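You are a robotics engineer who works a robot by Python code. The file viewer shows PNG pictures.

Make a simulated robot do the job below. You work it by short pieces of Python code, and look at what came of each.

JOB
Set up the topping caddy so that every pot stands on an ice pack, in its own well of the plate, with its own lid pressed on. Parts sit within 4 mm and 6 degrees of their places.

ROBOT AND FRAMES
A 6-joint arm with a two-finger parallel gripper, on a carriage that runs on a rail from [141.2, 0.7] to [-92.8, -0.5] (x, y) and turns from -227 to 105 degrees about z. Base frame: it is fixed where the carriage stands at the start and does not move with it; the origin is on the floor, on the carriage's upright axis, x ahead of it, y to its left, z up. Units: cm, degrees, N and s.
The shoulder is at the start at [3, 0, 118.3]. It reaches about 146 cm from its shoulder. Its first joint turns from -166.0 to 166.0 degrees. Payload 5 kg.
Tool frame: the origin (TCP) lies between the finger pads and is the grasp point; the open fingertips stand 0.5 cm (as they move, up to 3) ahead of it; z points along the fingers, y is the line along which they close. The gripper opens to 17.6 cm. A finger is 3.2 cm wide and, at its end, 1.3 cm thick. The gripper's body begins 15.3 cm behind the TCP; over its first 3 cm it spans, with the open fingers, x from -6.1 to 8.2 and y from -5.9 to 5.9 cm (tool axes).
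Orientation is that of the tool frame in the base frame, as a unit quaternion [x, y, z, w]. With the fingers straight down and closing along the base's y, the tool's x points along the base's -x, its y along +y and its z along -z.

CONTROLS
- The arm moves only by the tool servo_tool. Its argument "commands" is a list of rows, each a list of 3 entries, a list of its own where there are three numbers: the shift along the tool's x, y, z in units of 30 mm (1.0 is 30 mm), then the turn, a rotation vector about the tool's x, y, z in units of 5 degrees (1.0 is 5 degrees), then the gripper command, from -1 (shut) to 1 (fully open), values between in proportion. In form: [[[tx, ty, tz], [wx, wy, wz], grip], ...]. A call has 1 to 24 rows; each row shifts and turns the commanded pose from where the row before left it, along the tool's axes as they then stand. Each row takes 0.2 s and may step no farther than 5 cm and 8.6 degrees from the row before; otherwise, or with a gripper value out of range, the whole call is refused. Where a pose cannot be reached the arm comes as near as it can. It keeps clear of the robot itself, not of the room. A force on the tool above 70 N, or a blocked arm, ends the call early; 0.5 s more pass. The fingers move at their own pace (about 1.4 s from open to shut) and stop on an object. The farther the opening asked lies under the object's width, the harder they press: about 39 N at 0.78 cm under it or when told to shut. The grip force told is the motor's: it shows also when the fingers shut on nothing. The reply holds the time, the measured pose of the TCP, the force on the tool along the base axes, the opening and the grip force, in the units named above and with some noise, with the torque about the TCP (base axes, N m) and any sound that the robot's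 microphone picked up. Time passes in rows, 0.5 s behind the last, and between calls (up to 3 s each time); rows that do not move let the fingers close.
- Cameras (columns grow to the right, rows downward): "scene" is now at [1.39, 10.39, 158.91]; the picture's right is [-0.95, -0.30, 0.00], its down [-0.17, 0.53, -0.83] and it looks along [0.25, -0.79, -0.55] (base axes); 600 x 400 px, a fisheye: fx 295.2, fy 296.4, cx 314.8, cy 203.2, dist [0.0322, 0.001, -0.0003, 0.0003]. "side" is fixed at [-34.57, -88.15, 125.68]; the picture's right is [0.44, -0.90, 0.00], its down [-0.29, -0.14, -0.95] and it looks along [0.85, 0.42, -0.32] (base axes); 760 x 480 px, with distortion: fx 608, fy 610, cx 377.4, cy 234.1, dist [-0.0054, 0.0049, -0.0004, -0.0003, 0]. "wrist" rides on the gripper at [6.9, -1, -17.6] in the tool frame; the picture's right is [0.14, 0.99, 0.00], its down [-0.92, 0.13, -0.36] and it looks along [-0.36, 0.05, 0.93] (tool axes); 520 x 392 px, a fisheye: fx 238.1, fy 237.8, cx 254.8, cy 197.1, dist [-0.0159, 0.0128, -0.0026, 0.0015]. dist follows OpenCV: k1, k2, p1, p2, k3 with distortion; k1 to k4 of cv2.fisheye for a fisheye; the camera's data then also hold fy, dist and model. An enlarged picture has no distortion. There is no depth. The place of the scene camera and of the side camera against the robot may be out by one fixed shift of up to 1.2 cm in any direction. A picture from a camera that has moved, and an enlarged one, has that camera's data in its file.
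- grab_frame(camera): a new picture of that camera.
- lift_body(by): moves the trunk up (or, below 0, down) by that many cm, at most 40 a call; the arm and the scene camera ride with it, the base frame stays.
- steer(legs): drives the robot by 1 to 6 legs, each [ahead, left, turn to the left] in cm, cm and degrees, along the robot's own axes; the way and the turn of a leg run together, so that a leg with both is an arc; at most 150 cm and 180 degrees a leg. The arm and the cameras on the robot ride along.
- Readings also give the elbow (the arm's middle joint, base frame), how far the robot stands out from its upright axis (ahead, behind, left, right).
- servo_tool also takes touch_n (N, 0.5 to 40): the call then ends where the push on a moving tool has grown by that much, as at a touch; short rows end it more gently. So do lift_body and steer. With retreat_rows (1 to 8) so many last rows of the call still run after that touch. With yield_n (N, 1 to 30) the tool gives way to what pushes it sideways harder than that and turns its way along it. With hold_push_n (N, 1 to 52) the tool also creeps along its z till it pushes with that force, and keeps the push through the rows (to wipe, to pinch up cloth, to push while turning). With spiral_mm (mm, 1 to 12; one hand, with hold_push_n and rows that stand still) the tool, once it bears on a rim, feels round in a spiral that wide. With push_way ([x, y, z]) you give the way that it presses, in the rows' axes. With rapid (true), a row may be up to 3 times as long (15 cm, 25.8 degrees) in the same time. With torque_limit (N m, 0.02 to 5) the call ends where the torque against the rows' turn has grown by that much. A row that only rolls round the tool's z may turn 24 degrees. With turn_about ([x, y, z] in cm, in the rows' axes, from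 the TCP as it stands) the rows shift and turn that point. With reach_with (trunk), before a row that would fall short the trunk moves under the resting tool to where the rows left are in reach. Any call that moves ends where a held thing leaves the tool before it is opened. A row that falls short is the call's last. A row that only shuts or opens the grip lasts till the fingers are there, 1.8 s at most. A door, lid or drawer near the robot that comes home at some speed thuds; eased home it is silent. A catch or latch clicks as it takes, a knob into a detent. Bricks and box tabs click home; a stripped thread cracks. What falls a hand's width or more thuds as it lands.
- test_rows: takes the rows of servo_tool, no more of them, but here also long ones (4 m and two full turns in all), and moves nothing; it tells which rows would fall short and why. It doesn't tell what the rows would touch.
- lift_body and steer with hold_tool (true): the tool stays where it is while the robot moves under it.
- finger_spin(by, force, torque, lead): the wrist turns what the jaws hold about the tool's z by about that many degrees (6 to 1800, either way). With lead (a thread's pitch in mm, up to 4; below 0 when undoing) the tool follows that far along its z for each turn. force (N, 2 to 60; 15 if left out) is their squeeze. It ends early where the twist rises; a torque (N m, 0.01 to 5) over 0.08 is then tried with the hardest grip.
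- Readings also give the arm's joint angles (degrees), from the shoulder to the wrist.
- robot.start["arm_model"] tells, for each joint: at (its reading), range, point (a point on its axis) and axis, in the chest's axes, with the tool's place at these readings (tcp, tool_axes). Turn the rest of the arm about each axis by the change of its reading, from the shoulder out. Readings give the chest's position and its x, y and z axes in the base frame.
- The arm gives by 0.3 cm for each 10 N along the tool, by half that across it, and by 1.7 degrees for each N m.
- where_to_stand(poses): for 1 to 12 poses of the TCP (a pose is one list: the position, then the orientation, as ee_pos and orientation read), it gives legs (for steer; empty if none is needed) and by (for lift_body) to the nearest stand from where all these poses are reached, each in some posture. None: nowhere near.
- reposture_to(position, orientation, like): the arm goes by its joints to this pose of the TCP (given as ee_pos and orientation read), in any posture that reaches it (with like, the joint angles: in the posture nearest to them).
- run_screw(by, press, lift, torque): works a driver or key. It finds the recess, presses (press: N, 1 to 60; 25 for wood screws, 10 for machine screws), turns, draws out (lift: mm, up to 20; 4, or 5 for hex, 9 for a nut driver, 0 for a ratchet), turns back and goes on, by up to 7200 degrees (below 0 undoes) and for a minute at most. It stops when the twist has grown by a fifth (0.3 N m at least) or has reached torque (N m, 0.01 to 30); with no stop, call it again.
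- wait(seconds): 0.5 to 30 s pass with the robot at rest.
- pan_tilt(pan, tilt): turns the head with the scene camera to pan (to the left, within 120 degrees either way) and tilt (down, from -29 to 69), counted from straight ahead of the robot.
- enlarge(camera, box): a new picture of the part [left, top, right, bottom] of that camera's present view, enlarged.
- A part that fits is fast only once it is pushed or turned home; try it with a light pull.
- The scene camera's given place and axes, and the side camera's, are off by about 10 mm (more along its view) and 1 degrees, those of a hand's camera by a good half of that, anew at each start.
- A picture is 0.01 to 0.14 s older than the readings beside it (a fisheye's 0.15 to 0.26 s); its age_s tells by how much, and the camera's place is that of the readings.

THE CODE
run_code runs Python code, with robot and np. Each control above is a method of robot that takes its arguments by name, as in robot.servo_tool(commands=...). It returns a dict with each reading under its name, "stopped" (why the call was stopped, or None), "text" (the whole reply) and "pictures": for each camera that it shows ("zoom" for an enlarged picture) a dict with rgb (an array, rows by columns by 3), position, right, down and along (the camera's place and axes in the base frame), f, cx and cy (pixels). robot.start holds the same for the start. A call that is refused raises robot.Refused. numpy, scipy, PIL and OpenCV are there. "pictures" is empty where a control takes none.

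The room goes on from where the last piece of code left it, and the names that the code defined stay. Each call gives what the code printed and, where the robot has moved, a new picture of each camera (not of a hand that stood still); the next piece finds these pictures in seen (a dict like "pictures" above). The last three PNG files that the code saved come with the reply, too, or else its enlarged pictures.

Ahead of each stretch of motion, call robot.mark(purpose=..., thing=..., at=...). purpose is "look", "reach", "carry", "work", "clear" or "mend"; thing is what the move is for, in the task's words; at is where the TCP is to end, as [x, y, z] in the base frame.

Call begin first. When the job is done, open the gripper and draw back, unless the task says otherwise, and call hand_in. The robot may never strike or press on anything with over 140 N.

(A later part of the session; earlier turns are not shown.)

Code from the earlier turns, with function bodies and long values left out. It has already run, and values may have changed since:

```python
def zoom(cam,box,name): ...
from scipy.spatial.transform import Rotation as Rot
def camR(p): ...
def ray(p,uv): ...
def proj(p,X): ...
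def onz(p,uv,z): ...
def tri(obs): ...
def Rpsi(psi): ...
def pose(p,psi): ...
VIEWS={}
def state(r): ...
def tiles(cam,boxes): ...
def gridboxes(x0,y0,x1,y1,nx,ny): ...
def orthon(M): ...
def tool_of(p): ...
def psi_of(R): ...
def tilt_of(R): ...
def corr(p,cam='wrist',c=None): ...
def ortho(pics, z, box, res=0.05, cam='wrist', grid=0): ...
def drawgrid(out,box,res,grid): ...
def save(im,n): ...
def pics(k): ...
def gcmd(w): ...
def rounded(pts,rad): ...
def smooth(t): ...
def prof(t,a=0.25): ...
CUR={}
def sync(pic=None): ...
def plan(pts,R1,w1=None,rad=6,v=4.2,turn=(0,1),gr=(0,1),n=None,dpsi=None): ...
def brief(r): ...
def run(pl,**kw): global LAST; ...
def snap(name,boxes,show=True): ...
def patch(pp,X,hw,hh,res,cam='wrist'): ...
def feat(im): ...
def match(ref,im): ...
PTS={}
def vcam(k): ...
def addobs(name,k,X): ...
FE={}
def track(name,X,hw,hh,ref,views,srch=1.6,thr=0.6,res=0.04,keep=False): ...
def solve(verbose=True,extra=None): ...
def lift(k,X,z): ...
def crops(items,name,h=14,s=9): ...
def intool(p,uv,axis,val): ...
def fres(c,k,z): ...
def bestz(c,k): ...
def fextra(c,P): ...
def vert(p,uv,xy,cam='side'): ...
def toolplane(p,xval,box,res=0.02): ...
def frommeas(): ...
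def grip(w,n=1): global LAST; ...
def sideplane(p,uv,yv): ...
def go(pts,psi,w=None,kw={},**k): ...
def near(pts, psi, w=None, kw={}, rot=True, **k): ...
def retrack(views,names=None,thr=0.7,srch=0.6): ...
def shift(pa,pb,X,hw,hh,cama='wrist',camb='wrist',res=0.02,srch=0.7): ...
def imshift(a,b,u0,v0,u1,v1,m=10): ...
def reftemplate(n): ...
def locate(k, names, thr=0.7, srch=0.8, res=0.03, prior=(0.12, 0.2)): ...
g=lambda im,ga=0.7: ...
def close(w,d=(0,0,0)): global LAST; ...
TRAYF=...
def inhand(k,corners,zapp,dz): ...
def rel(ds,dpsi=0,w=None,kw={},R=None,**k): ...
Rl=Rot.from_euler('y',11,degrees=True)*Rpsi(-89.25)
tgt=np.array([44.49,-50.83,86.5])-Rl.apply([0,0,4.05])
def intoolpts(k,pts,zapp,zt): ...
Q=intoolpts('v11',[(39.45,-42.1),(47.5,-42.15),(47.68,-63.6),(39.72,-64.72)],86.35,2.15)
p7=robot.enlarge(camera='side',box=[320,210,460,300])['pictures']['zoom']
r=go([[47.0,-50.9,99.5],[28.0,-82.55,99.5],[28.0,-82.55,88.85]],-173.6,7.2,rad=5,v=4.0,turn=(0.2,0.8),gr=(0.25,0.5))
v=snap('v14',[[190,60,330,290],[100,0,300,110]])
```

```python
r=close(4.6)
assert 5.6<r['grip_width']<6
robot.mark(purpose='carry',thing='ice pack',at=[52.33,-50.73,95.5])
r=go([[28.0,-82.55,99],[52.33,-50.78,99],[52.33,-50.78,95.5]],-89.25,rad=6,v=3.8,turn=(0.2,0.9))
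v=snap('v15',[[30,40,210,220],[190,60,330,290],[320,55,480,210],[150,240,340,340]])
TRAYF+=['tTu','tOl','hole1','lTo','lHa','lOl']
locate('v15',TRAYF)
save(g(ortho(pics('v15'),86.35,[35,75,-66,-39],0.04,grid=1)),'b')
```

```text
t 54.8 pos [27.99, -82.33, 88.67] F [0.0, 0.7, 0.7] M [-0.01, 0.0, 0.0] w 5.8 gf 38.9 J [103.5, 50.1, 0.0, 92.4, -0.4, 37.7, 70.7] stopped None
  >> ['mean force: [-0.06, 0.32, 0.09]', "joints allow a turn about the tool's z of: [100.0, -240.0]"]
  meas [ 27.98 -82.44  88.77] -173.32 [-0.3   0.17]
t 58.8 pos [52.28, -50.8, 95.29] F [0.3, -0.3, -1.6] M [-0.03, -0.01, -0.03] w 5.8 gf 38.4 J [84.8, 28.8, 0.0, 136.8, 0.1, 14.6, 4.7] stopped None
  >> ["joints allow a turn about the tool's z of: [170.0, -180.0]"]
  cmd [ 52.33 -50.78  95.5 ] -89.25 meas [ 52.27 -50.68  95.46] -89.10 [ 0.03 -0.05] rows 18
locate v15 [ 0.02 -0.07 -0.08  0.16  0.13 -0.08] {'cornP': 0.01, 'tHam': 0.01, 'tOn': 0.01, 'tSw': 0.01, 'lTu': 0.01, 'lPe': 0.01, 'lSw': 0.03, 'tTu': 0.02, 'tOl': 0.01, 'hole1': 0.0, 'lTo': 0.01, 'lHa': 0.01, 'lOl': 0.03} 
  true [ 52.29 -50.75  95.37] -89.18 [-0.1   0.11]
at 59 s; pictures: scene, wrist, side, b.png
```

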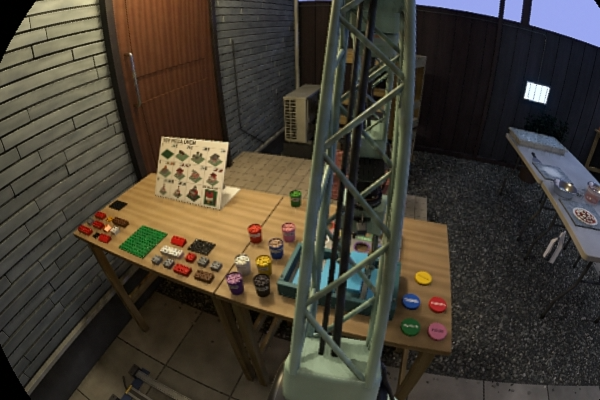

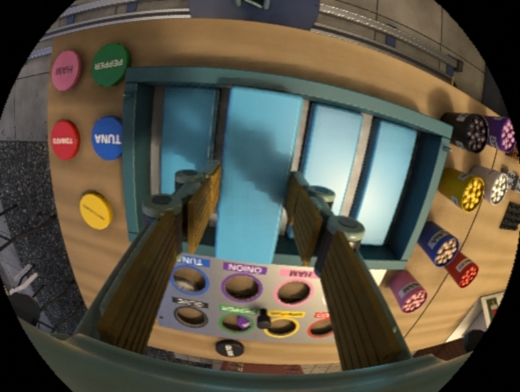

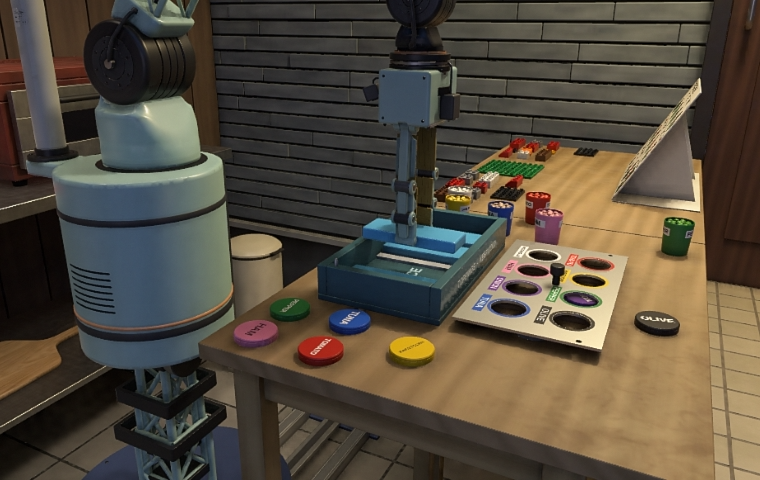

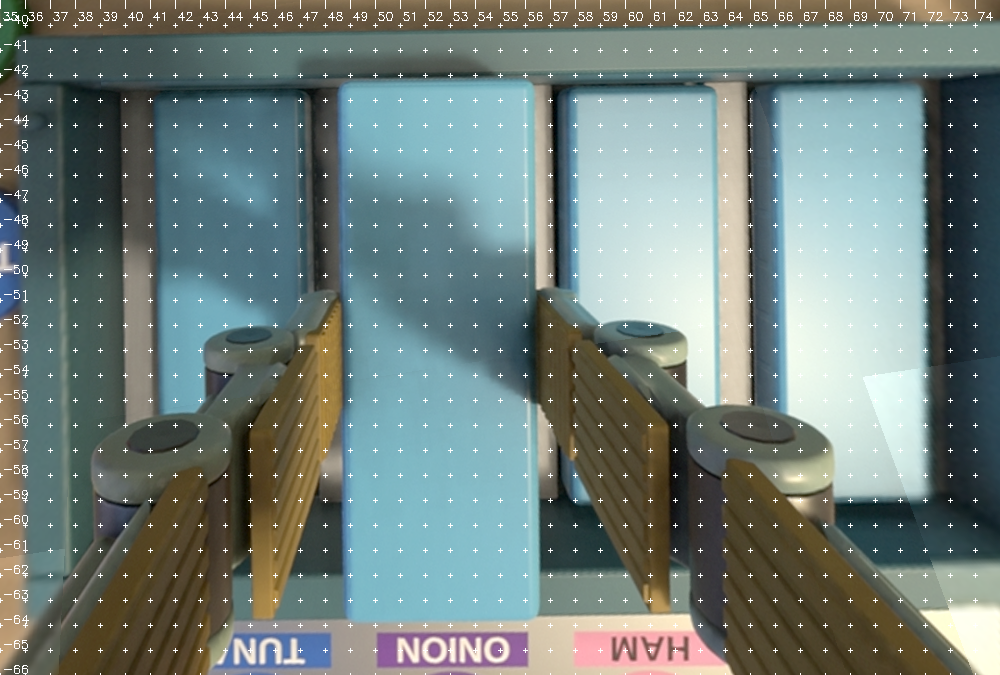

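```python
c,yaw=inhand('v15',[(48.55,-42.3),(56.35,-42.2),(56.58,-63.8),(48.85,-63.9)],86.35,2.25)
robot.mark(purpose='carry',thing='ice pack',at=[52.33,-50.73,89.9])
r=rel([[0.0,0.02,-2],[0.0,0.02,-5.75]],v=0.8,rad=0.5,kw=dict(touch_n=5))
p7=robot.enlarge(camera='side',box=[340,210,480,300])['pictures']['zoom']; save(g(p7['rgb']),'c')
pk=zoom('side',[525,250,595,300],'a')
```

```text
centre [ 52.29 -50.74  93.12] sides [15.94  5.75 15.94  5.7 ] yaw -89.2971009325755 in tool [0.   0.01 2.25]
t 62.1 pos [52.39, -50.63, 89.62] F [0.0, 0.8, -1.2] M [-0.03, 0.0, 0.01] w 5.8 gf 38.8 J [84.7, 34.8, 0.0, 137.9, 0.1, 7.5, 4.8] stopped stopped in row 10: the force on the tool changed by as much as was asked; the commanded pose now lies on the row's line, as far along as the tool got
  >> ["joints allow a turn about the tool's z of: [170.0, -180.0]", "stopped in row 10: the force on the tool changed by as much as was asked; the commanded pose now lies on the row's line, as far along as the tool got"]
  cmd [ 52.33 -50.76  89.75] -89.25 meas [ 52.39 -50.7   89.91] -89.08 [0.02 0.01] rows 10
  cmd now [ 52.33 -50.76  89.95]
a (479, 760, 3) {'position': array([-34.57, -88.15, 125.68]), 'right': array([ 0.44, -0.9 ,  0.  ]), 'down': array([-0.29, -0.14, -0.95]), 'along': array([ 0.85,  0.42, -0.32]), 'f': 5833.6, 'cx': -1373.6, 'cy': -152.7, 'age_s': 0.094}
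at 62 s; pictures: scene, wrist, side, c.png, a.png
```

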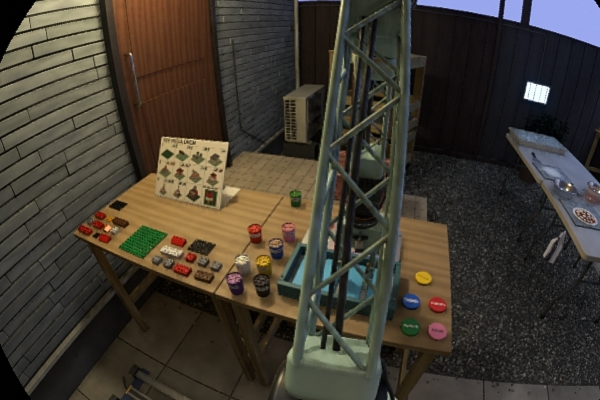

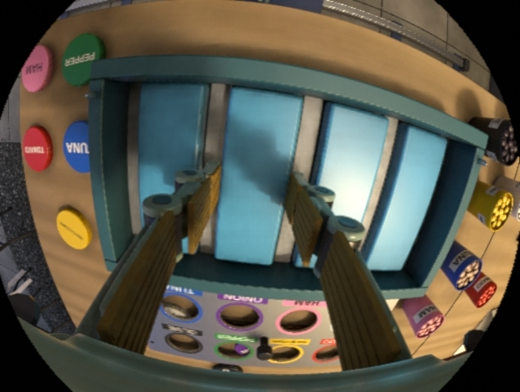

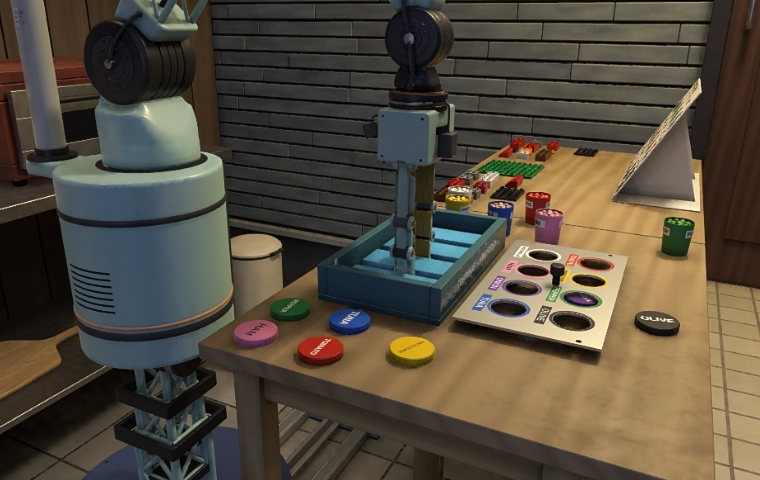

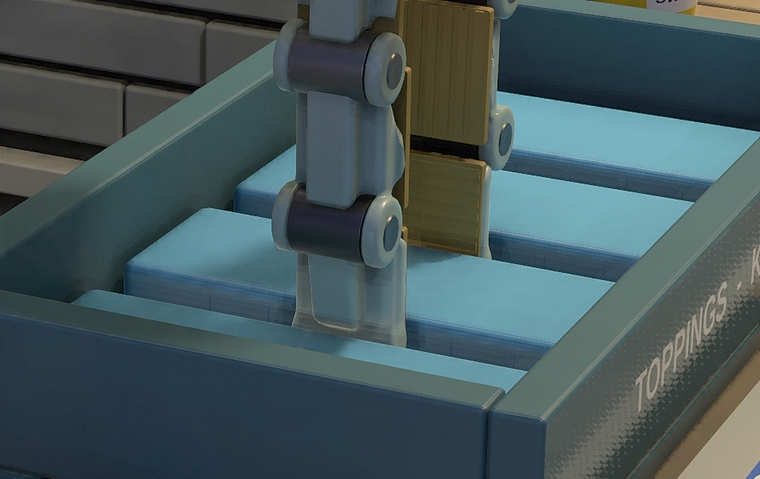

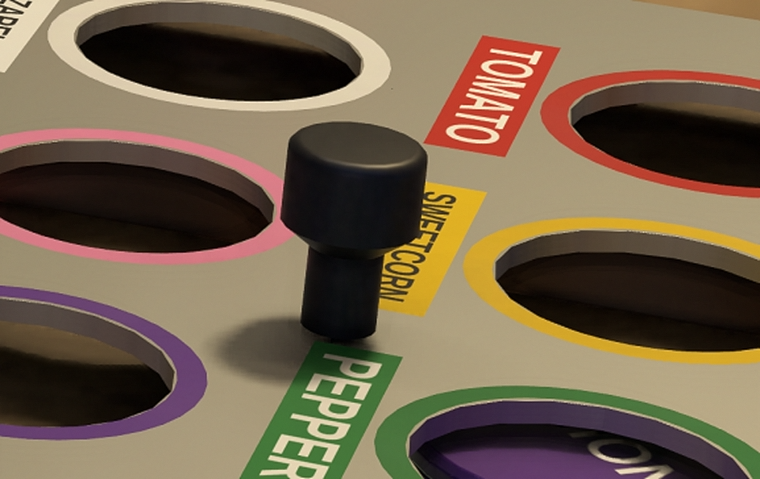

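```python
q=corr(pk,'side')
print('knob base',onz(q,(339,327),86.46))
B=onz(q,(339,327),86.46); print('top',vert(pk,(357,151),B),'head bottom',vert(pk,(352,222),B))
def lineup(items,z,bx,res,name,grid=1):
    save(np.hstack([g(ortho(pics(k),z,bx,res,vcam(k),grid=grid)) for k in items]),name)
lineup(['v9','v15','v2','start'],89.65,[54.5,59.5,-75,-70],0.02,'a')
lineup(['start','v9','v11','v12','v15'],90.55,[37,41,-46,-42],0.02,'b')
lineup(['start','v4','v6','v7','v9'],90.55,[71.5,75.5,-45.5,-41.5],0.02,'c')
print({n:PTS[n] for n in('hole1','hole2','tTu','tMoz','tOl','tTom','cornP')})
```

```text
knob base [ 57.25 -73.03  86.46]
top [ 57.25 -73.    89.56] head bottom [ 57.26 -73.05  88.32]
{'hole1': array([ 39.82, -79.32,  86.58]), 'hole2': array([ 74.2 , -79.07,  86.58]), 'tTu': array([ 45.28, -64.76,  86.64]), 'tMoz': array([ 68.75, -64.69,  86.66]), 'tOl': array([ 45.25, -73.62,  86.64]), 'tTom': array([ 68.75, -73.47,  86.64]), 'cornP': array([ 73.38, -41.59,  90.59])}
at 62 s; pictures: a.png, b.png, c.png
```

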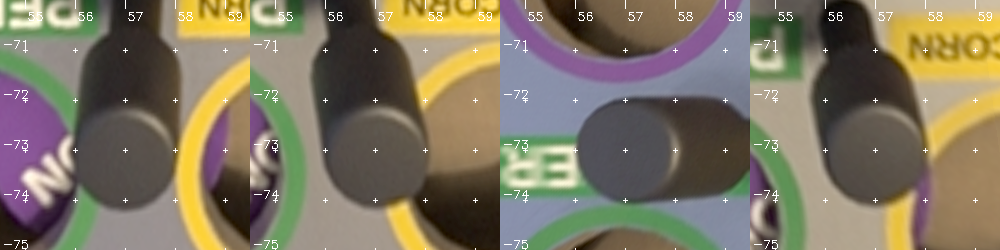

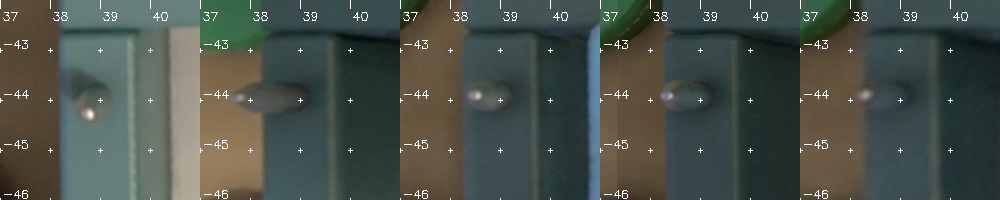

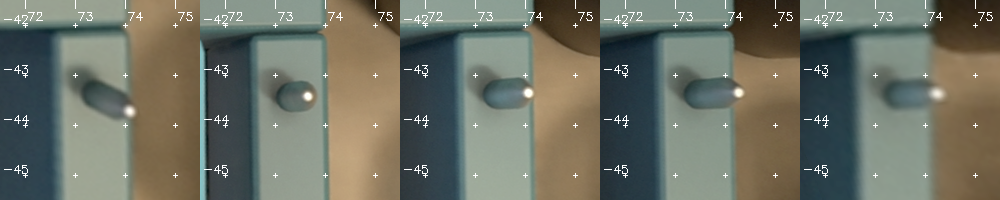

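```python
robot.mark(purpose='clear',thing='ice pack',at=[52.3,-50.75,96])
r=grip(6.3)
robot.mark(purpose='reach',thing='plate',at=[57.02,-73.1,90.5])
r=go([[52.33,-50.76,100],[57.02,-73.12,100],[57.02,-73.12,90.55]],0.4,3.8,rad=5,v=4.0,turn=(0.2,0.85),gr=(0.25,0.6))
v=snap('v16',[[200,130,310,260],[10,60,200,230],[300,60,500,250],[140,10,380,130]])
locate('v16',TRAYF)
save(g(ortho(pics('v16'),86.62,[36,78,-85,-58],0.04,grid=1)),'b')
save(g(v['tiles'][0]['rgb']),'a')
pk=zoom('side',[510,220,610,300],'c')
```

```text
t 62.9 pos [52.39, -50.64, 89.61] F [0.5, -0.3, -0.3] M [-0.02, 0.01, 0.01] w 6.28 gf 0.0 J [84.7, 34.8, 0.0, 137.9, 0.0, 7.5, 4.9] stopped None
  >> ['mean force: [0.1, -0.14, -0.21]', "joints allow a turn about the tool's z of: [170.0, -180.0]"]
  meas [ 52.38 -50.71  89.9 ] -89.09 [0.01 0.02]
t 67.3 pos [56.91, -72.96, 90.3] F [-0.3, 0.5, 0.6] M [-0.03, -0.02, 0.02] w 3.76 gf 0.0 J [82.9, 42.9, 0.0, 108.5, 0.1, 28.9, -82.9] stopped None
  >> ["joints allow a turn about the tool's z of: [250.0, -90.0]"]
  cmd [ 57.02 -73.12  90.55] 0.40 meas [ 56.97 -72.84  90.48] 0.37 [0.24 0.31] rows 21
locate v16 [-0.07 -0.11 -0.07  0.1   0.15  0.  ] {'tOn': 0.02, 'tSw': 0.04, 'hole2': 0.03, 'lTu': 0.02, 'tTu': 0.01, 'tOl': 0.01, 'hole1': 0.02, 'lOl': 0.02} 
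  true [ 56.9  -72.95  90.41] 0.38 [0.08 0.41]
c (479, 760, 3) {'position': array([-34.57, -88.15, 125.68]), 'right': array([ 0.44, -0.9 ,  0.  ]), 'down': array([-0.29, -0.14, -0.95]), 'along': array([ 0.85,  0.42, -0.32]), 'f': 3644.6, 'cx': -715.6, 'cy': 84.4, 'age_s': 0.091}
at 67 s; pictures: scene, wrist, side, b.png, a.png, c.png
```

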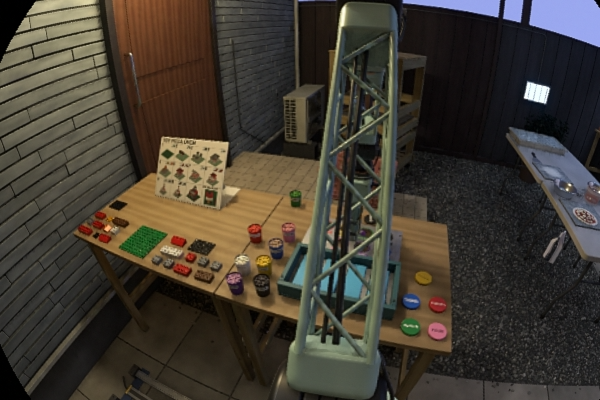

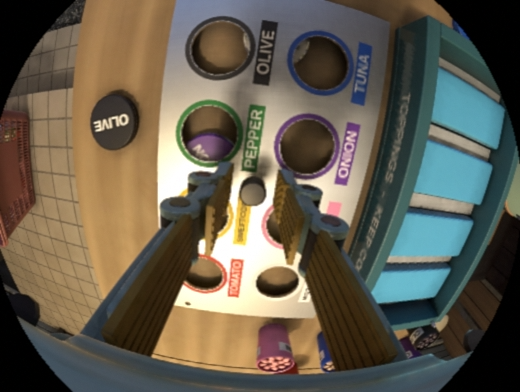

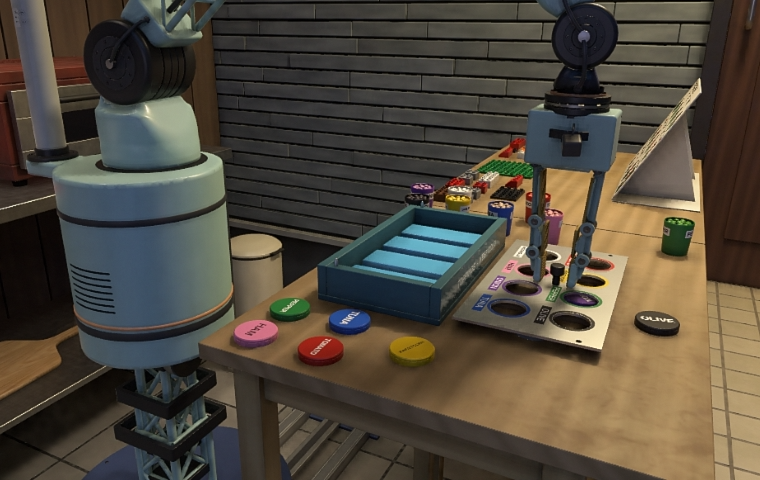

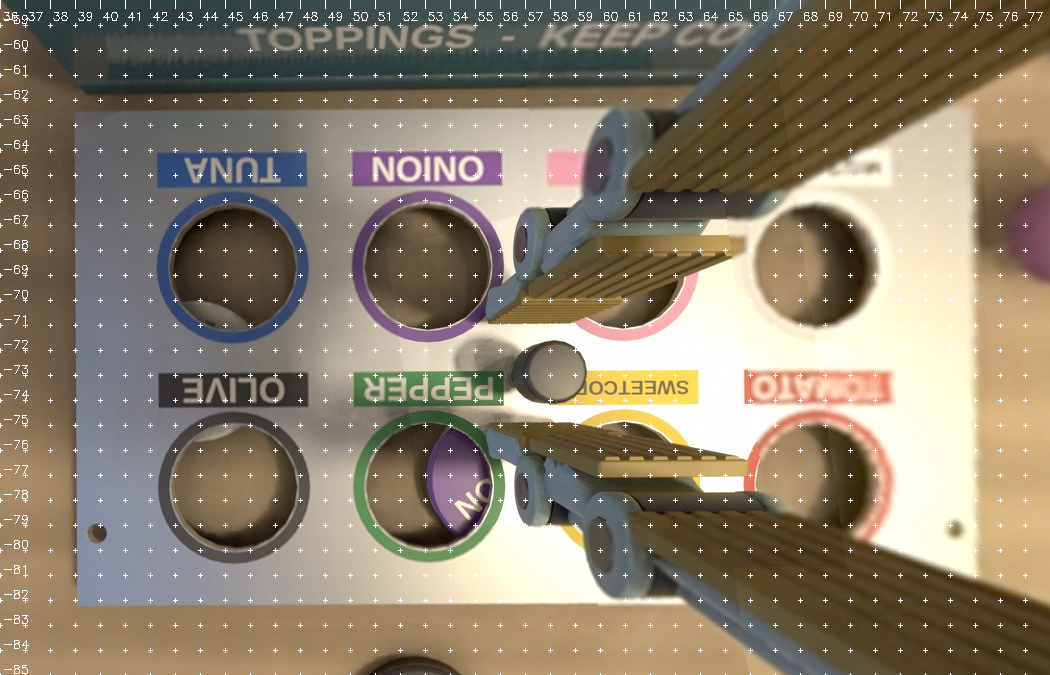

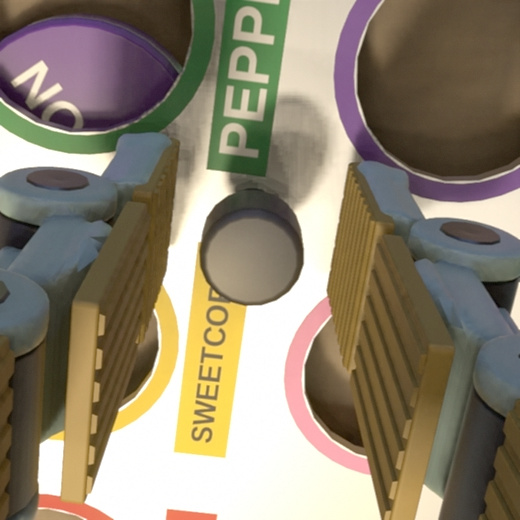

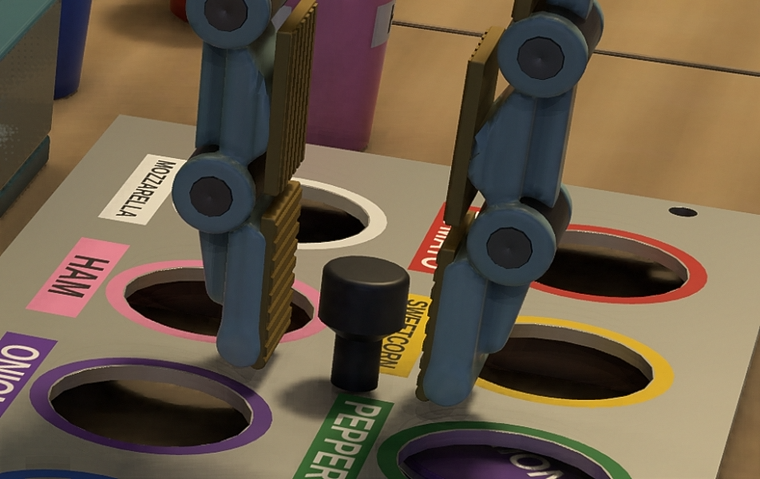

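```python
track('tPe',[53.1,-73.58,86.63],3.0,0.9,'v16',['start','v9','v15'],srch=.6)
retrack(['v16','v15','v11'],thr=.75)
solve(False,extra=fextra)
r=close(0.9,np.array([0.06,-0.13,0]))
assert 1.7<r['grip_width']<2.4
v=snap('v17',[[160,10,390,190],[160,250,330,330]])
PLF=['hole1','hole2','tTu','tOl','tOn','tPe','tTom','tSw']
locate('v17',PLF)
```

```text
tSw ['v15 0.88 (-0.10 -0.03)']
hole2 ['v16 0.92 (-0.09 -0.08)']
lOl ['v16 0.95 (-0.06 -0.06)', 'v15 0.98 (-0.07 -0.06)', 'v11 0.98 (-0.07 -0.05)']
tOn ['v16 0.95 (0.02 0.05)', 'v15 0.90 (0.02 0.02)', 'v11 0.81 (0.01 0.03)']
tTu ['v16 0.95 (0.02 0.03)', 'v15 0.83 (0.02 0.03)', 'v11 0.93 (0.01 0.04)']
tOl ['v16 0.92 (0.02 0.04)', 'v15 0.96 (0.02 0.04)', 'v11 0.97 (0.01 0.05)']
ice2 ['v11 0.95 (0.03 -0.01)']
lTu ['v16 0.92 (0.01 0.02)', 'v15 0.92 (0.03 0.04)', 'v11 0.98 (0.04 0.03)']
lTo ['v15 0.91 (0.07 0.05)', 'v11 0.86 (0.06 0.06)']
lPe ['v15 0.97 (0.04 0.02)', 'v11 0.98 (0.05 0.02)']
lHa ['v15 0.93 (0.08 0.03)', 'v11 0.92 (0.07 0.04)']
lSw ['v15 0.88 (0.03 0.02)']
cornP ['v15 0.86 (0.07 0.06)', 'v11 0.84 (0.08 0.05)']
hole1 ['v16 0.95 (0.01 0.03)', 'v15 0.94 (0.00 0.00)', 'v11 0.95 (-0.00 0.02)']
tPe ['v11 0.77 (-0.03 -0.03)']
wrist [ 0.17  0.11  0.72 -0.51 -0.26  0.12] sd [0.03 0.04 0.07 0.07 0.07 0.08]
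side [-0.59  0.42  1.42 -0.11 -0.41 -0.6 ] sd [0.29 0.29 0.22 0.18 0.17 0.15]
side 13 rms 0.017 max 0.026 tMoz 
start 23 rms 0.015 max 0.032 lOl [-0.03 -0.01  0.   -0.06 -0.02  0.05]
v1 12 rms 0.017 max 0.030 tOn [ 0.01  0.01  0.01 -0.    0.04  0.04]
v10 10 rms 0.009 max 0.015 lOl [ 0.03 -0.   -0.    0.01 -0.04 -0.01]
v11 12 rms 0.006 max 0.010 lTo [-0.01  0.01 -0.   -0.01  0.01 -0.02]
v15 13 rms 0.006 max 0.013 lTu [-0.01  0.02 -0.01  0.01  0.01 -0.01]
v16 8 rms 0.013 max 0.021 lTu [-0.01 -0.01 -0.   -0.01  0.01  0.01]
v2 6 rms 0.017 max 0.024 hole2 [-0.04  0.04 -0.04  0.01 -0.02  0.02]
v3 2 rms 0.017 max 0.018 hole2 [ 0.02  0.04 -0.02 -0.   -0.01 -0.01]
v4 17 rms 0.017 max 0.048 hole2 [0.07 0.   0.04 0.14 0.09 0.05]
v5 10 rms 0.012 max 0.021 hole2 [-0.11 -0.06  0.04 -0.08  0.03 -0.03]
v5b 10 rms 0.015 max 0.031 hole2 [-0.01 -0.    0.03  0.03 -0.26 -0.12]
v6 8 rms 0.007 max 0.012 cornP [ 0.01 -0.03  0.01 -0.01 -0.03 -0.01]
v7 5 rms 0.005 max 0.008 ice1 [-0.   -0.02  0.    0.02 -0.02  0.01]
v8 5 rms 0.011 max 0.016 lOl [-0.09  0.01 -0.07 -0.05 -0.04  0.05]
v9 16 rms 0.015 max 0.046 hole2 [ 0.01 -0.02 -0.01 -0.01  0.02  0.  ]
t 68.2 pos [57.03, -73.1, 90.4] F [0.7, 0.0, 0.7] M [0.04, -0.01, -0.01] w 2.15 gf 38.7 J [82.8, 43.0, 0.0, 108.3, 0.1, 29.0, -82.8] stopped None
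  >> ["joints allow a turn about the tool's z of: [250.0, -90.0]"]
  meas [ 57.01 -73.05  90.39] 0.40 [0.04 0.34]
locate v17 [ 0.04  0.04 -0.05  0.03  0.01 -0.1 ] {'hole1': 0.02, 'tTu': 0.0, 'tOl': 0.01, 'tOn': 0.01, 'tPe': 0.01, 'tTom': 0.02} 
  true [ 57.04 -73.01  90.34] 0.30 [0.03 0.37]
at 68 s; pictures: scene, wrist, side, 218_zoom.png, 219_zoom.png
```

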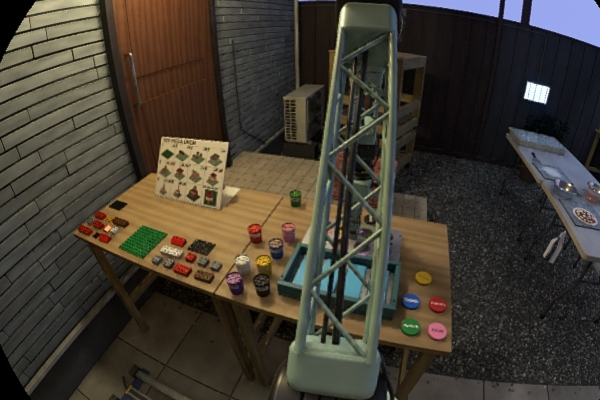

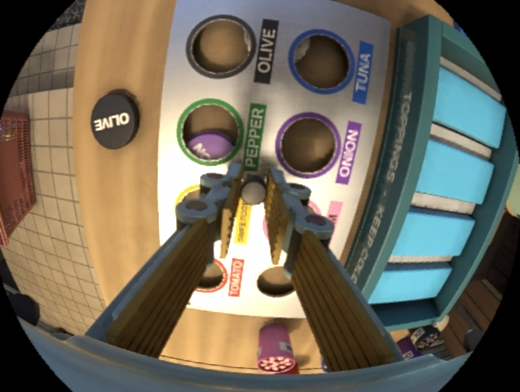

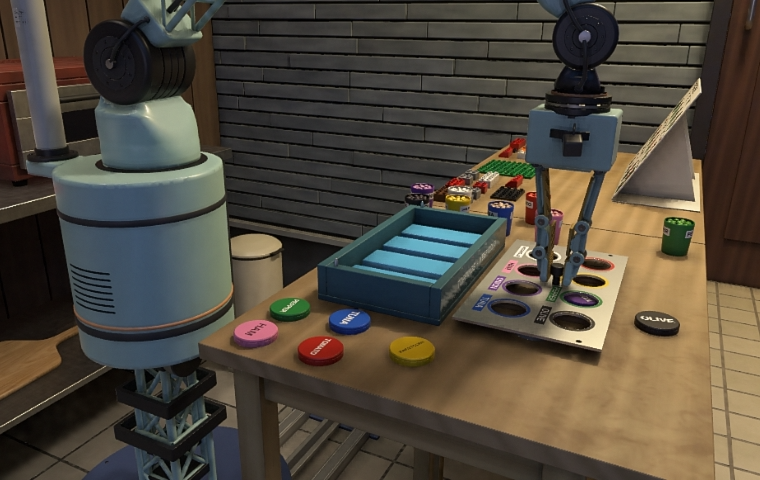

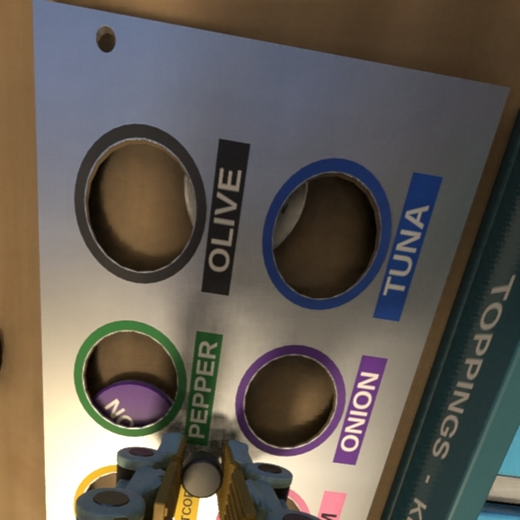

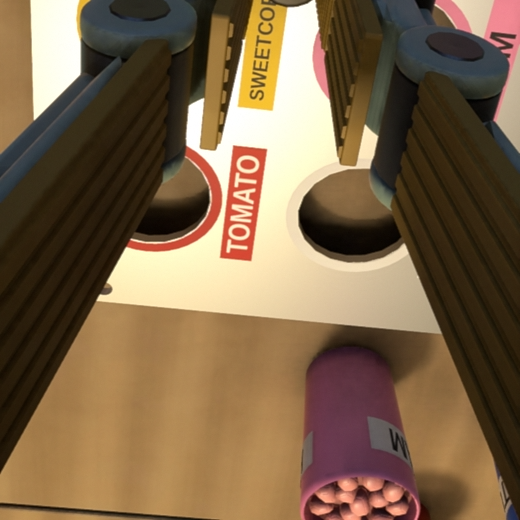

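```python
def plan(pts,R1,w1=None,rad=6,v=4.2,turn=(0,1),gr=(0,1),n=None,dpsi=None,amax=8.4,acc=0.25):
    P0,R0,w0=CUR['p'],CUR['R'],CUR['w']; w1=w0 if w1 is None else w1
    C=rounded([P0]+list(pts),rad); s=np.r_[0,np.cumsum(np.linalg.norm(np.diff(C,axis=0),axis=1))]
    if dpsi is None: dpsi=(psi_of(R1)-psi_of(R0)+180)%360-180
    res=(Rot.from_euler('z',dpsi,degrees=True)*R0).inv()*R1; rv=res.as_rotvec()
    for N in range(n or 2,80):
        t=np.arange(N+1)/N; u=prof(t,acc)
        P=np.array([np.interp(u*s[-1],s,C[:,k]) for k in range(3)]).T
        f=prof((t-turn[0])/(turn[1]-turn[0]),0.2)
        Rs=[Rot.from_euler('z',dpsi*x,degrees=True)*R0*Rot.from_rotvec(rv*x) for x in f]
        st=np.linalg.norm(np.diff(P,axis=0),axis=1).max()
        an=max(np.degrees((Rs[i].inv()*Rs[i+1]).magnitude()) for i in range(N))
        if st<=v and an<=amax: break
    gg=np.clip((t-gr[0])/(gr[1]-gr[0]),0,1); W=w0+(w1-w0)*gg
    rows=[]
    for i in range(N):
        d=Rs[i].inv().apply(P[i+1]-P[i])/3; w=np.degrees((Rs[i].inv()*Rs[i+1]).as_rotvec())/5
        rows.append([[float(x) for x in d],[float(x) for x in w],gcmd(W[i+1])])
    return rows,P,Rs,W
Rl=Rot.from_euler('x',-0.4,degrees=True)*Rpsi(-179.22); print(tilt_of(Rl))
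pl=plan([[CUR['p'][0],CUR['p'][1],99.8],[56.2,-49.9,99.8],[56.2,-49.9,97.1]],Rl,rad=3,n=24,turn=(0.26,0.97),dpsi=-179.62,amax=16,acc=0.2)
for P_,R_ in list(zip(pl[1],pl[2]))[:10]: print(P_,round(psi_of(R_),1))
print(len(pl[0]),robot.test_rows(commands=pl[0])['text'])
```

```text
[-0.  -0.4]
[ 57.08 -73.25  90.55] 0.4
[ 57.08 -73.25  90.73] 0.4
[ 57.08 -73.25  91.27] 0.4
[ 57.08 -73.25  92.17] 0.4
[ 57.08 -73.25  93.42] 0.4
[ 57.08 -73.25  95.03] 0.4
[ 57.08 -73.25  96.76] 0.4
[ 57.07 -72.93  98.44] -0.7
[ 57.02 -71.68  99.57] -5.6
[ 56.96 -69.99  99.8 ] -14.3
24 every row is in reach
at 68 s; pictures: scene, wrist, side
```

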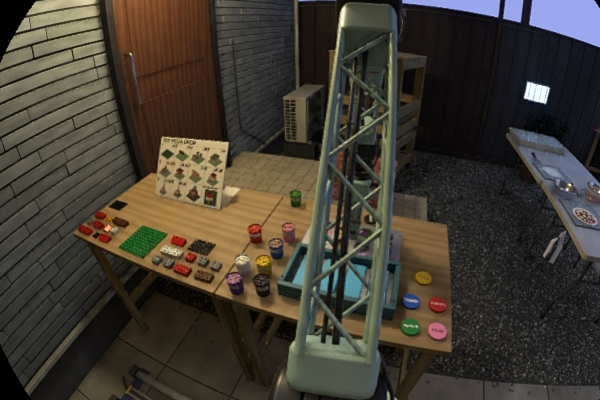

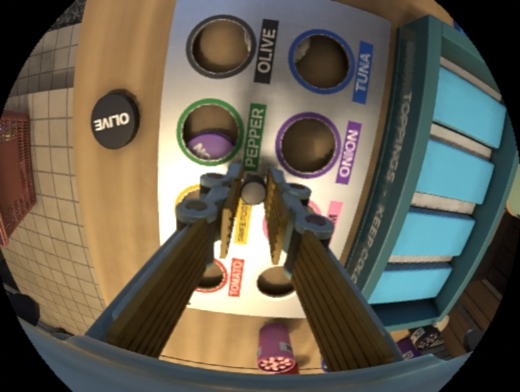

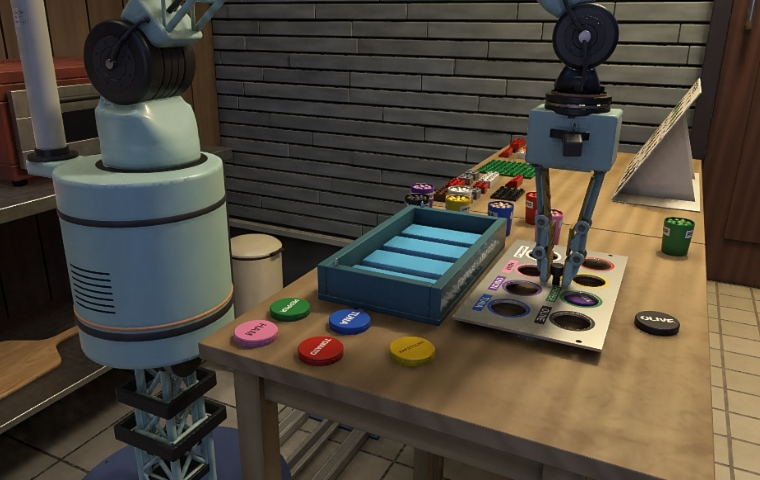

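```python
robot.mark(purpose='carry',thing='plate',at=[56.2,-49.85,97.0])
r=run(pl,rapid=True)
v=snap('v18',[[160,10,390,190],[160,250,330,370],[20,30,190,250],[370,30,510,260]])
pk=zoom('side',[305,205,465,315],'c')
save(g(ortho(pics('v18'),85.95,[17,90,-85,-30],0.07,grid=5)),'b')
```

```text
t 73.5 pos [56.12, -49.73, 96.85] F [0.3, 0.2, -4.7] M [0.06, -0.06, -0.02] w 2.15 gf 38.5 J [80.2, 26.9, 0.0, 137.2, -0.5, 15.6, 100.0] stopped None
  >> ["joints allow a turn about the tool's z of: [70.0, -270.0]"]
  cmd [ 56.2 -49.9  97.1] -179.22 meas [ 56.09 -49.62  96.91] -179.18 [-0.12 -0.25] rows 24
c (479, 760, 3) {'position': array([-34.57, -88.15, 125.68]), 'right': array([ 0.44, -0.9 ,  0.  ]), 'down': array([-0.29, -0.14, -0.95]), 'along': array([ 0.85,  0.42, -0.32]), 'f': 2656.0, 'cx': 346.6, 'cy': 126.6, 'age_s': 0.093}
at 73 s; pictures: scene, wrist, side, c.png, b.png
```

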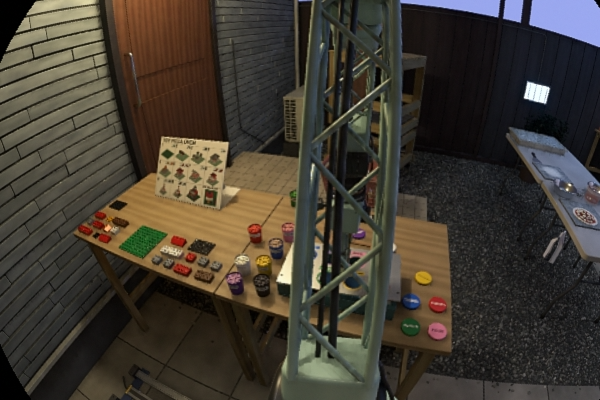

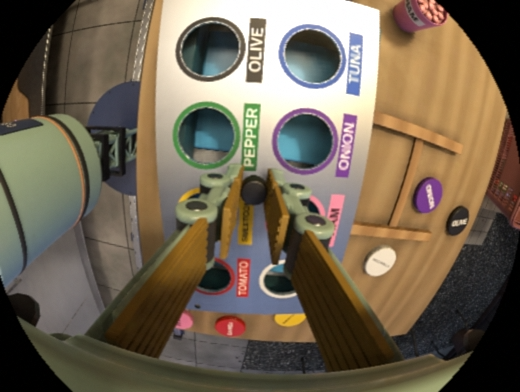

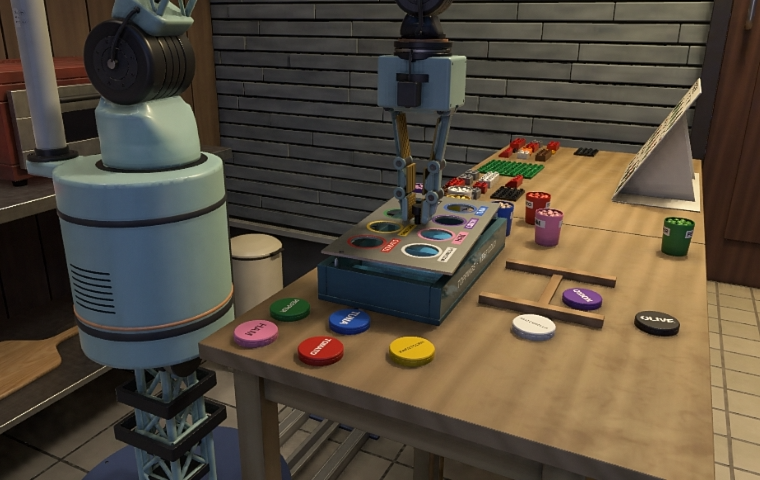

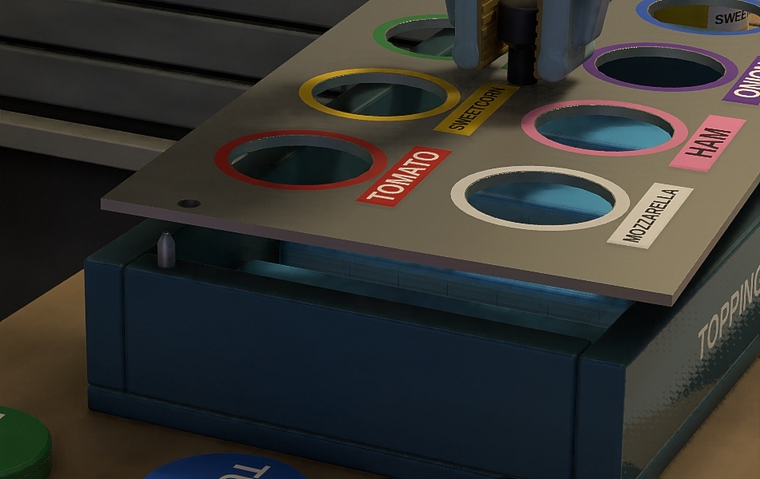

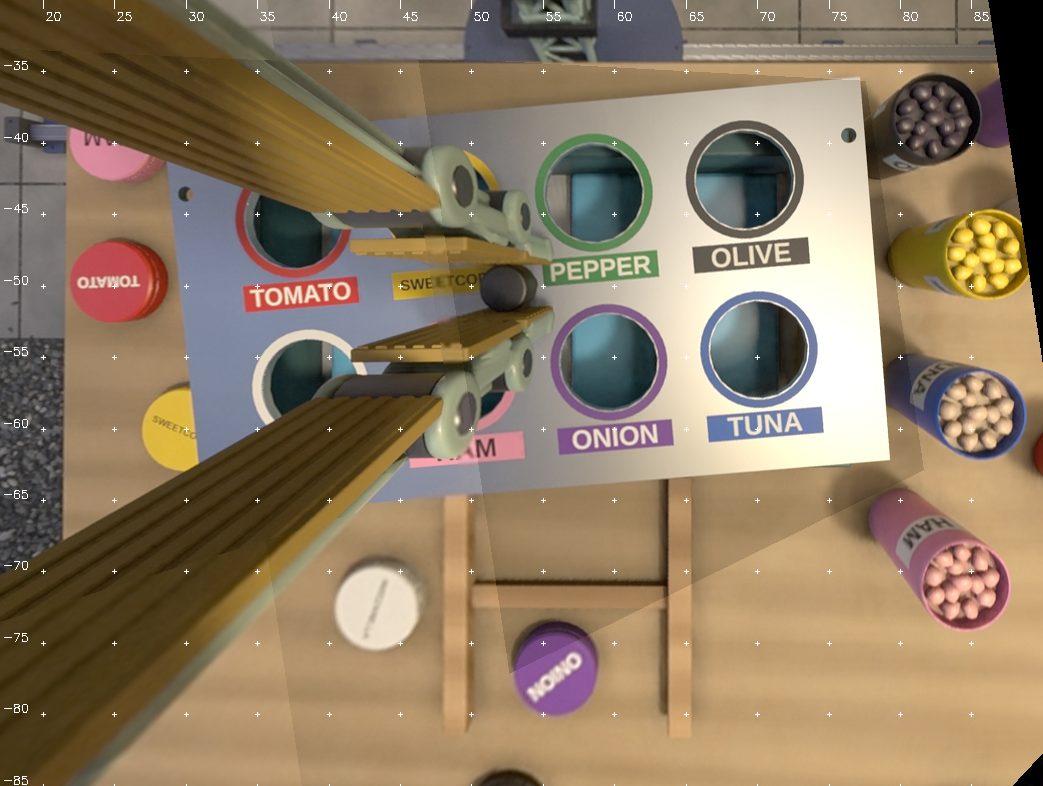

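```python
def xform(p,Rm,t):
    q=dict(p); q['position']=Rm.apply(p['position'])+t
    for a in('right','down','along'): q[a]=Rm.apply(p[a])
    return q
PIN1,PIN2=np.array([38.92,-43.92,90.59]),np.array([73.4,-43.38,90.59])
def plate_pose(k,yaw,knob):
    Rm=Rot.from_euler('z',yaw,degrees=True); t=np.array(knob)-Rm.apply([57.02,-73.1,86.62])   # plate frame -> world
    Ri=Rm.inv(); ti=-Ri.apply(t); v=VIEWS[k]
    VIEWS['tmp']=dict(wrist=xform(v['wrist'],Ri,ti),tiles=[xform(x,Ri,ti) for x in v['tiles']])
    locate('tmp',PLF,prior=(1,1.5),srch=0.7); locate('tmp',PLF,prior=(1,1.5),srch=0.3)
    pa,Ra=VIEWS['tmp']['tool']; pb,Rb=v['tool']; Rm=Rb*Ra.inv(); t=pb-Rm.apply(pa)
    h1,h2=Rm.apply(PTS['hole1'])+t,Rm.apply(PTS['hole2'])+t
    print('holes',h2,h1,'err',(h2-PIN1)[:2],(h1-PIN2)[:2],'yaw',np.degrees(np.arctan2(*(h1-h2)[1::-1])),'normal',np.degrees(Rm.apply([0,0,1])[:2]))
    return Rm,t
for n,X in dict(pHam18=[84.7,-70.8],pTun18=[85.5,-58.9]).items():
    print(n,track(n,lift('v18',X+[85.95],90.2),1.6,1.6,'v18',['v1','v2','v4','v9','v15','start'],srch=.8,thr=.55))
STAT=['lOl','lTo','lHa','lSw','lTu','lPe','pSw4','pOl4','pMo4','pOn4']
locate('v18',STAT,thr=.6)
Rm,t=plate_pose('v18',184.7,[56.15,-49.75,93.2])
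```

```text
pHam18 []
pTun18 ['v9 0.65 (0.10 0.07)', 'start 0.76 (-0.01 0.12)']
locate v18 [ 0.13 -0.08  0.04  0.18  0.14  0.49] {'lOl': 0.01, 'lTo': 0.0, 'lSw': 0.02, 'pSw4': 0.01, 'pOl4': 0.01} 
  true [ 56.22 -49.7   96.95] -178.69 [-0.26 -0.07]
locate tmp [ 0.09  0.08 -0.02  1.32 -0.13 -0.48] {'hole1': 0.03, 'hole2': 0.03, 'tTu': 0.01, 'tOl': 0.02, 'tOn': 0.01, 'tPe': 0.02, 'tTom': 0.01} 
  true [ 57.03 -73.06  90.35] -3.88 [0.4  1.36]
locate tmp [ 0.   -0.01 -0.   -0.04  0.   -0.02] {'hole1': 0.03, 'hole2': 0.02, 'tTu': 0.01, 'tOl': 0.02, 'tOn': 0.01, 'tPe': 0.02, 'tTom': 0.01} 
  true [ 57.04 -73.07  90.34] -3.89 [0.39 1.32]
holes [ 38.59 -45.18  93.27] [ 72.8  -41.83  93.37] err [-0.33 -1.26] [-0.6   1.55] yaw 5.589055661261976 normal [-0.01 -1.28]
at 73 s; pictures: none, as the robot has not moved
```

```python
def side_plate(Rm,t,sp,names=('hole1','hole2','tTu','tOl','tOn','tPe','tTom','tSw','tMoz','tHam')):
    Ri=Rm.inv(); ti=-Ri.apply(t); pp=[xform(x,Ri,ti) for x in sp]; out={}
    for n in names:
        F=FE[n]; X=reftemplate(n); hw,hh=F['hw'],F['hh']
        ref=patch(pics(F['ref']),X,hw,hh,0.03)
        d,s=match(ref,patch(pp,X,hw+.9,hh+.9,0.03,'side'))
        if d is not None and s>0.6: out[n]=Rm.apply([d[0]*.03,-d[1]*.03,0])[:2]; print('  ',n,(Rm.apply(PTS[n])+t),out[n],round(float(s),2))
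    return out
sp=tiles('side',[[315,215,465,285],[380,190,500,245]])
side_plate(Rm,t,sp)
VIEWS['sidenow']=dict(wrist=sp[0],tiles=[sp[1],pk])
save(np.hstack([g(ortho([pk]+sp,90.59,[36,44,-48,-40],0.02,'side',grid=1)),g(ortho(pics('side'),90.59,[70,78,-48,-40],0.02,'side',grid=1))]),'a')
```

```text
hole2 [ 38.59 -45.18  93.27] [-0.06  0.04] 0.9
   tTu [ 68.66 -56.83  93.09] [ 0.05 -0.08] 0.95
   tOn [ 61.03 -57.54  93.08] [-0.01 -0.05] 0.91
   tTom [ 44.52 -50.27  93.22] [-0.04  0.  ] 0.94
   tSw [ 52.28 -49.5   93.24] [ 0.01 -0.02] 0.81
   tMoz [ 45.32 -59.02  93.05] [-0.04 -0.01] 0.93
   tHam [ 53.17 -58.25  93.05] [ 0.08 -0.04] 0.94
at 73 s; pictures: a.png
```

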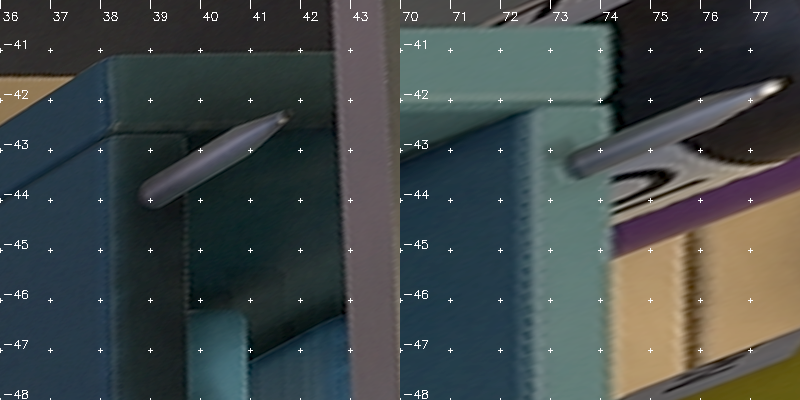

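```python
robot.mark(purpose='carry',thing='plate',at=[56.2,-49.8,96.3])
R1=Rot.from_euler('x',-1.0,degrees=True)*Rot.from_euler('z',-4.5,degrees=True)*CUR['R']
r=rel([[-0.02,-0.08,-0.6]],R=R1,n=5)
v=snap('v19',[[160,10,390,190],[160,250,330,370],[370,30,510,260]])
locate('v19',STAT,thr=.6)
Rm,t=plate_pose('v19',180.5,[56.2,-49.8,92.6])
sp=tiles('side',[[310,215,465,290],[380,190,505,250]])
side_plate(Rm,t,sp)
save(g(sp[0]['rgb']),'a')
```

```text
t 74.9 pos [56.25, -49.9, 96.27] F [1.0, 0.3, -6.3] M [0.02, 0.01, 0.02] w 2.15 gf 38.8 J [79.9, 27.3, 0.0, 138.0, -2.3, 13.4, 106.5] stopped None
  >> ["joints allow a turn about the tool's z of: [70.0, -280.0]"]
  cmd [ 56.18 -49.98  96.5 ] 176.28 meas [ 56.22 -49.77  96.42] 176.32 [-0.45 -1.4 ] rows 5
locate v19 [ 0.01 -0.05 -0.1   0.24 -0.05  0.33] {'lOl': 0.01, 'lTo': 0.02, 'lHa': 0.02} 
  true [ 56.24 -49.82  96.32] 176.65 [-0.4  -1.16]
locate tmp [ 0.04  0.02  0.01  0.24 -0.02 -0.04] {'hole1': 0.03, 'hole2': 0.03, 'tTu': 0.01, 'tOl': 0.01, 'tOn': 0.01, 'tPe': 0.02, 'tTom': 0.01} 
  true [ 57.03 -73.06  90.35] -3.89 [0.43 1.4 ]
locate tmp [ 0.   -0.   -0.   -0.07  0.01 -0.01] {'hole1': 0.03, 'hole2': 0.02, 'tTu': 0.01, 'tOl': 0.02, 'tOn': 0.01, 'tPe': 0.02, 'tTom': 0.0} 
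  true [ 57.03 -73.07  90.34] -3.90 [0.42 1.33]
holes [ 39.02 -43.95  92.56] [ 73.38 -43.39  92.58] err [ 0.1  -0.03] [-0.02 -0.01] yaw 0.9388704873910317 normal [-0.01 -0.17]
   hole2 [ 39.02 -43.95  92.56] [0.17 0.13] 0.9
   tTu [ 68.05 -58.    92.6 ] [ 0.3  -0.03] 0.95
   tOl [ 67.99 -49.14  92.61] [ 0.32 -0.02] 0.75
   tOn [ 60.38 -58.09  92.6 ] [0.22 0.  ] 0.91
   tTom [ 44.52 -49.5   92.61] [0.19 0.07] 0.93
   tSw [ 52.32 -49.37  92.6 ] [0.26 0.05] 0.81
   tMoz [ 44.61 -58.29  92.6 ] [0.16 0.02] 0.93
   tHam [ 52.49 -58.17  92.58] [0.29 0.  ] 0.95
at 75 s; pictures: scene, wrist, side, a.png
```

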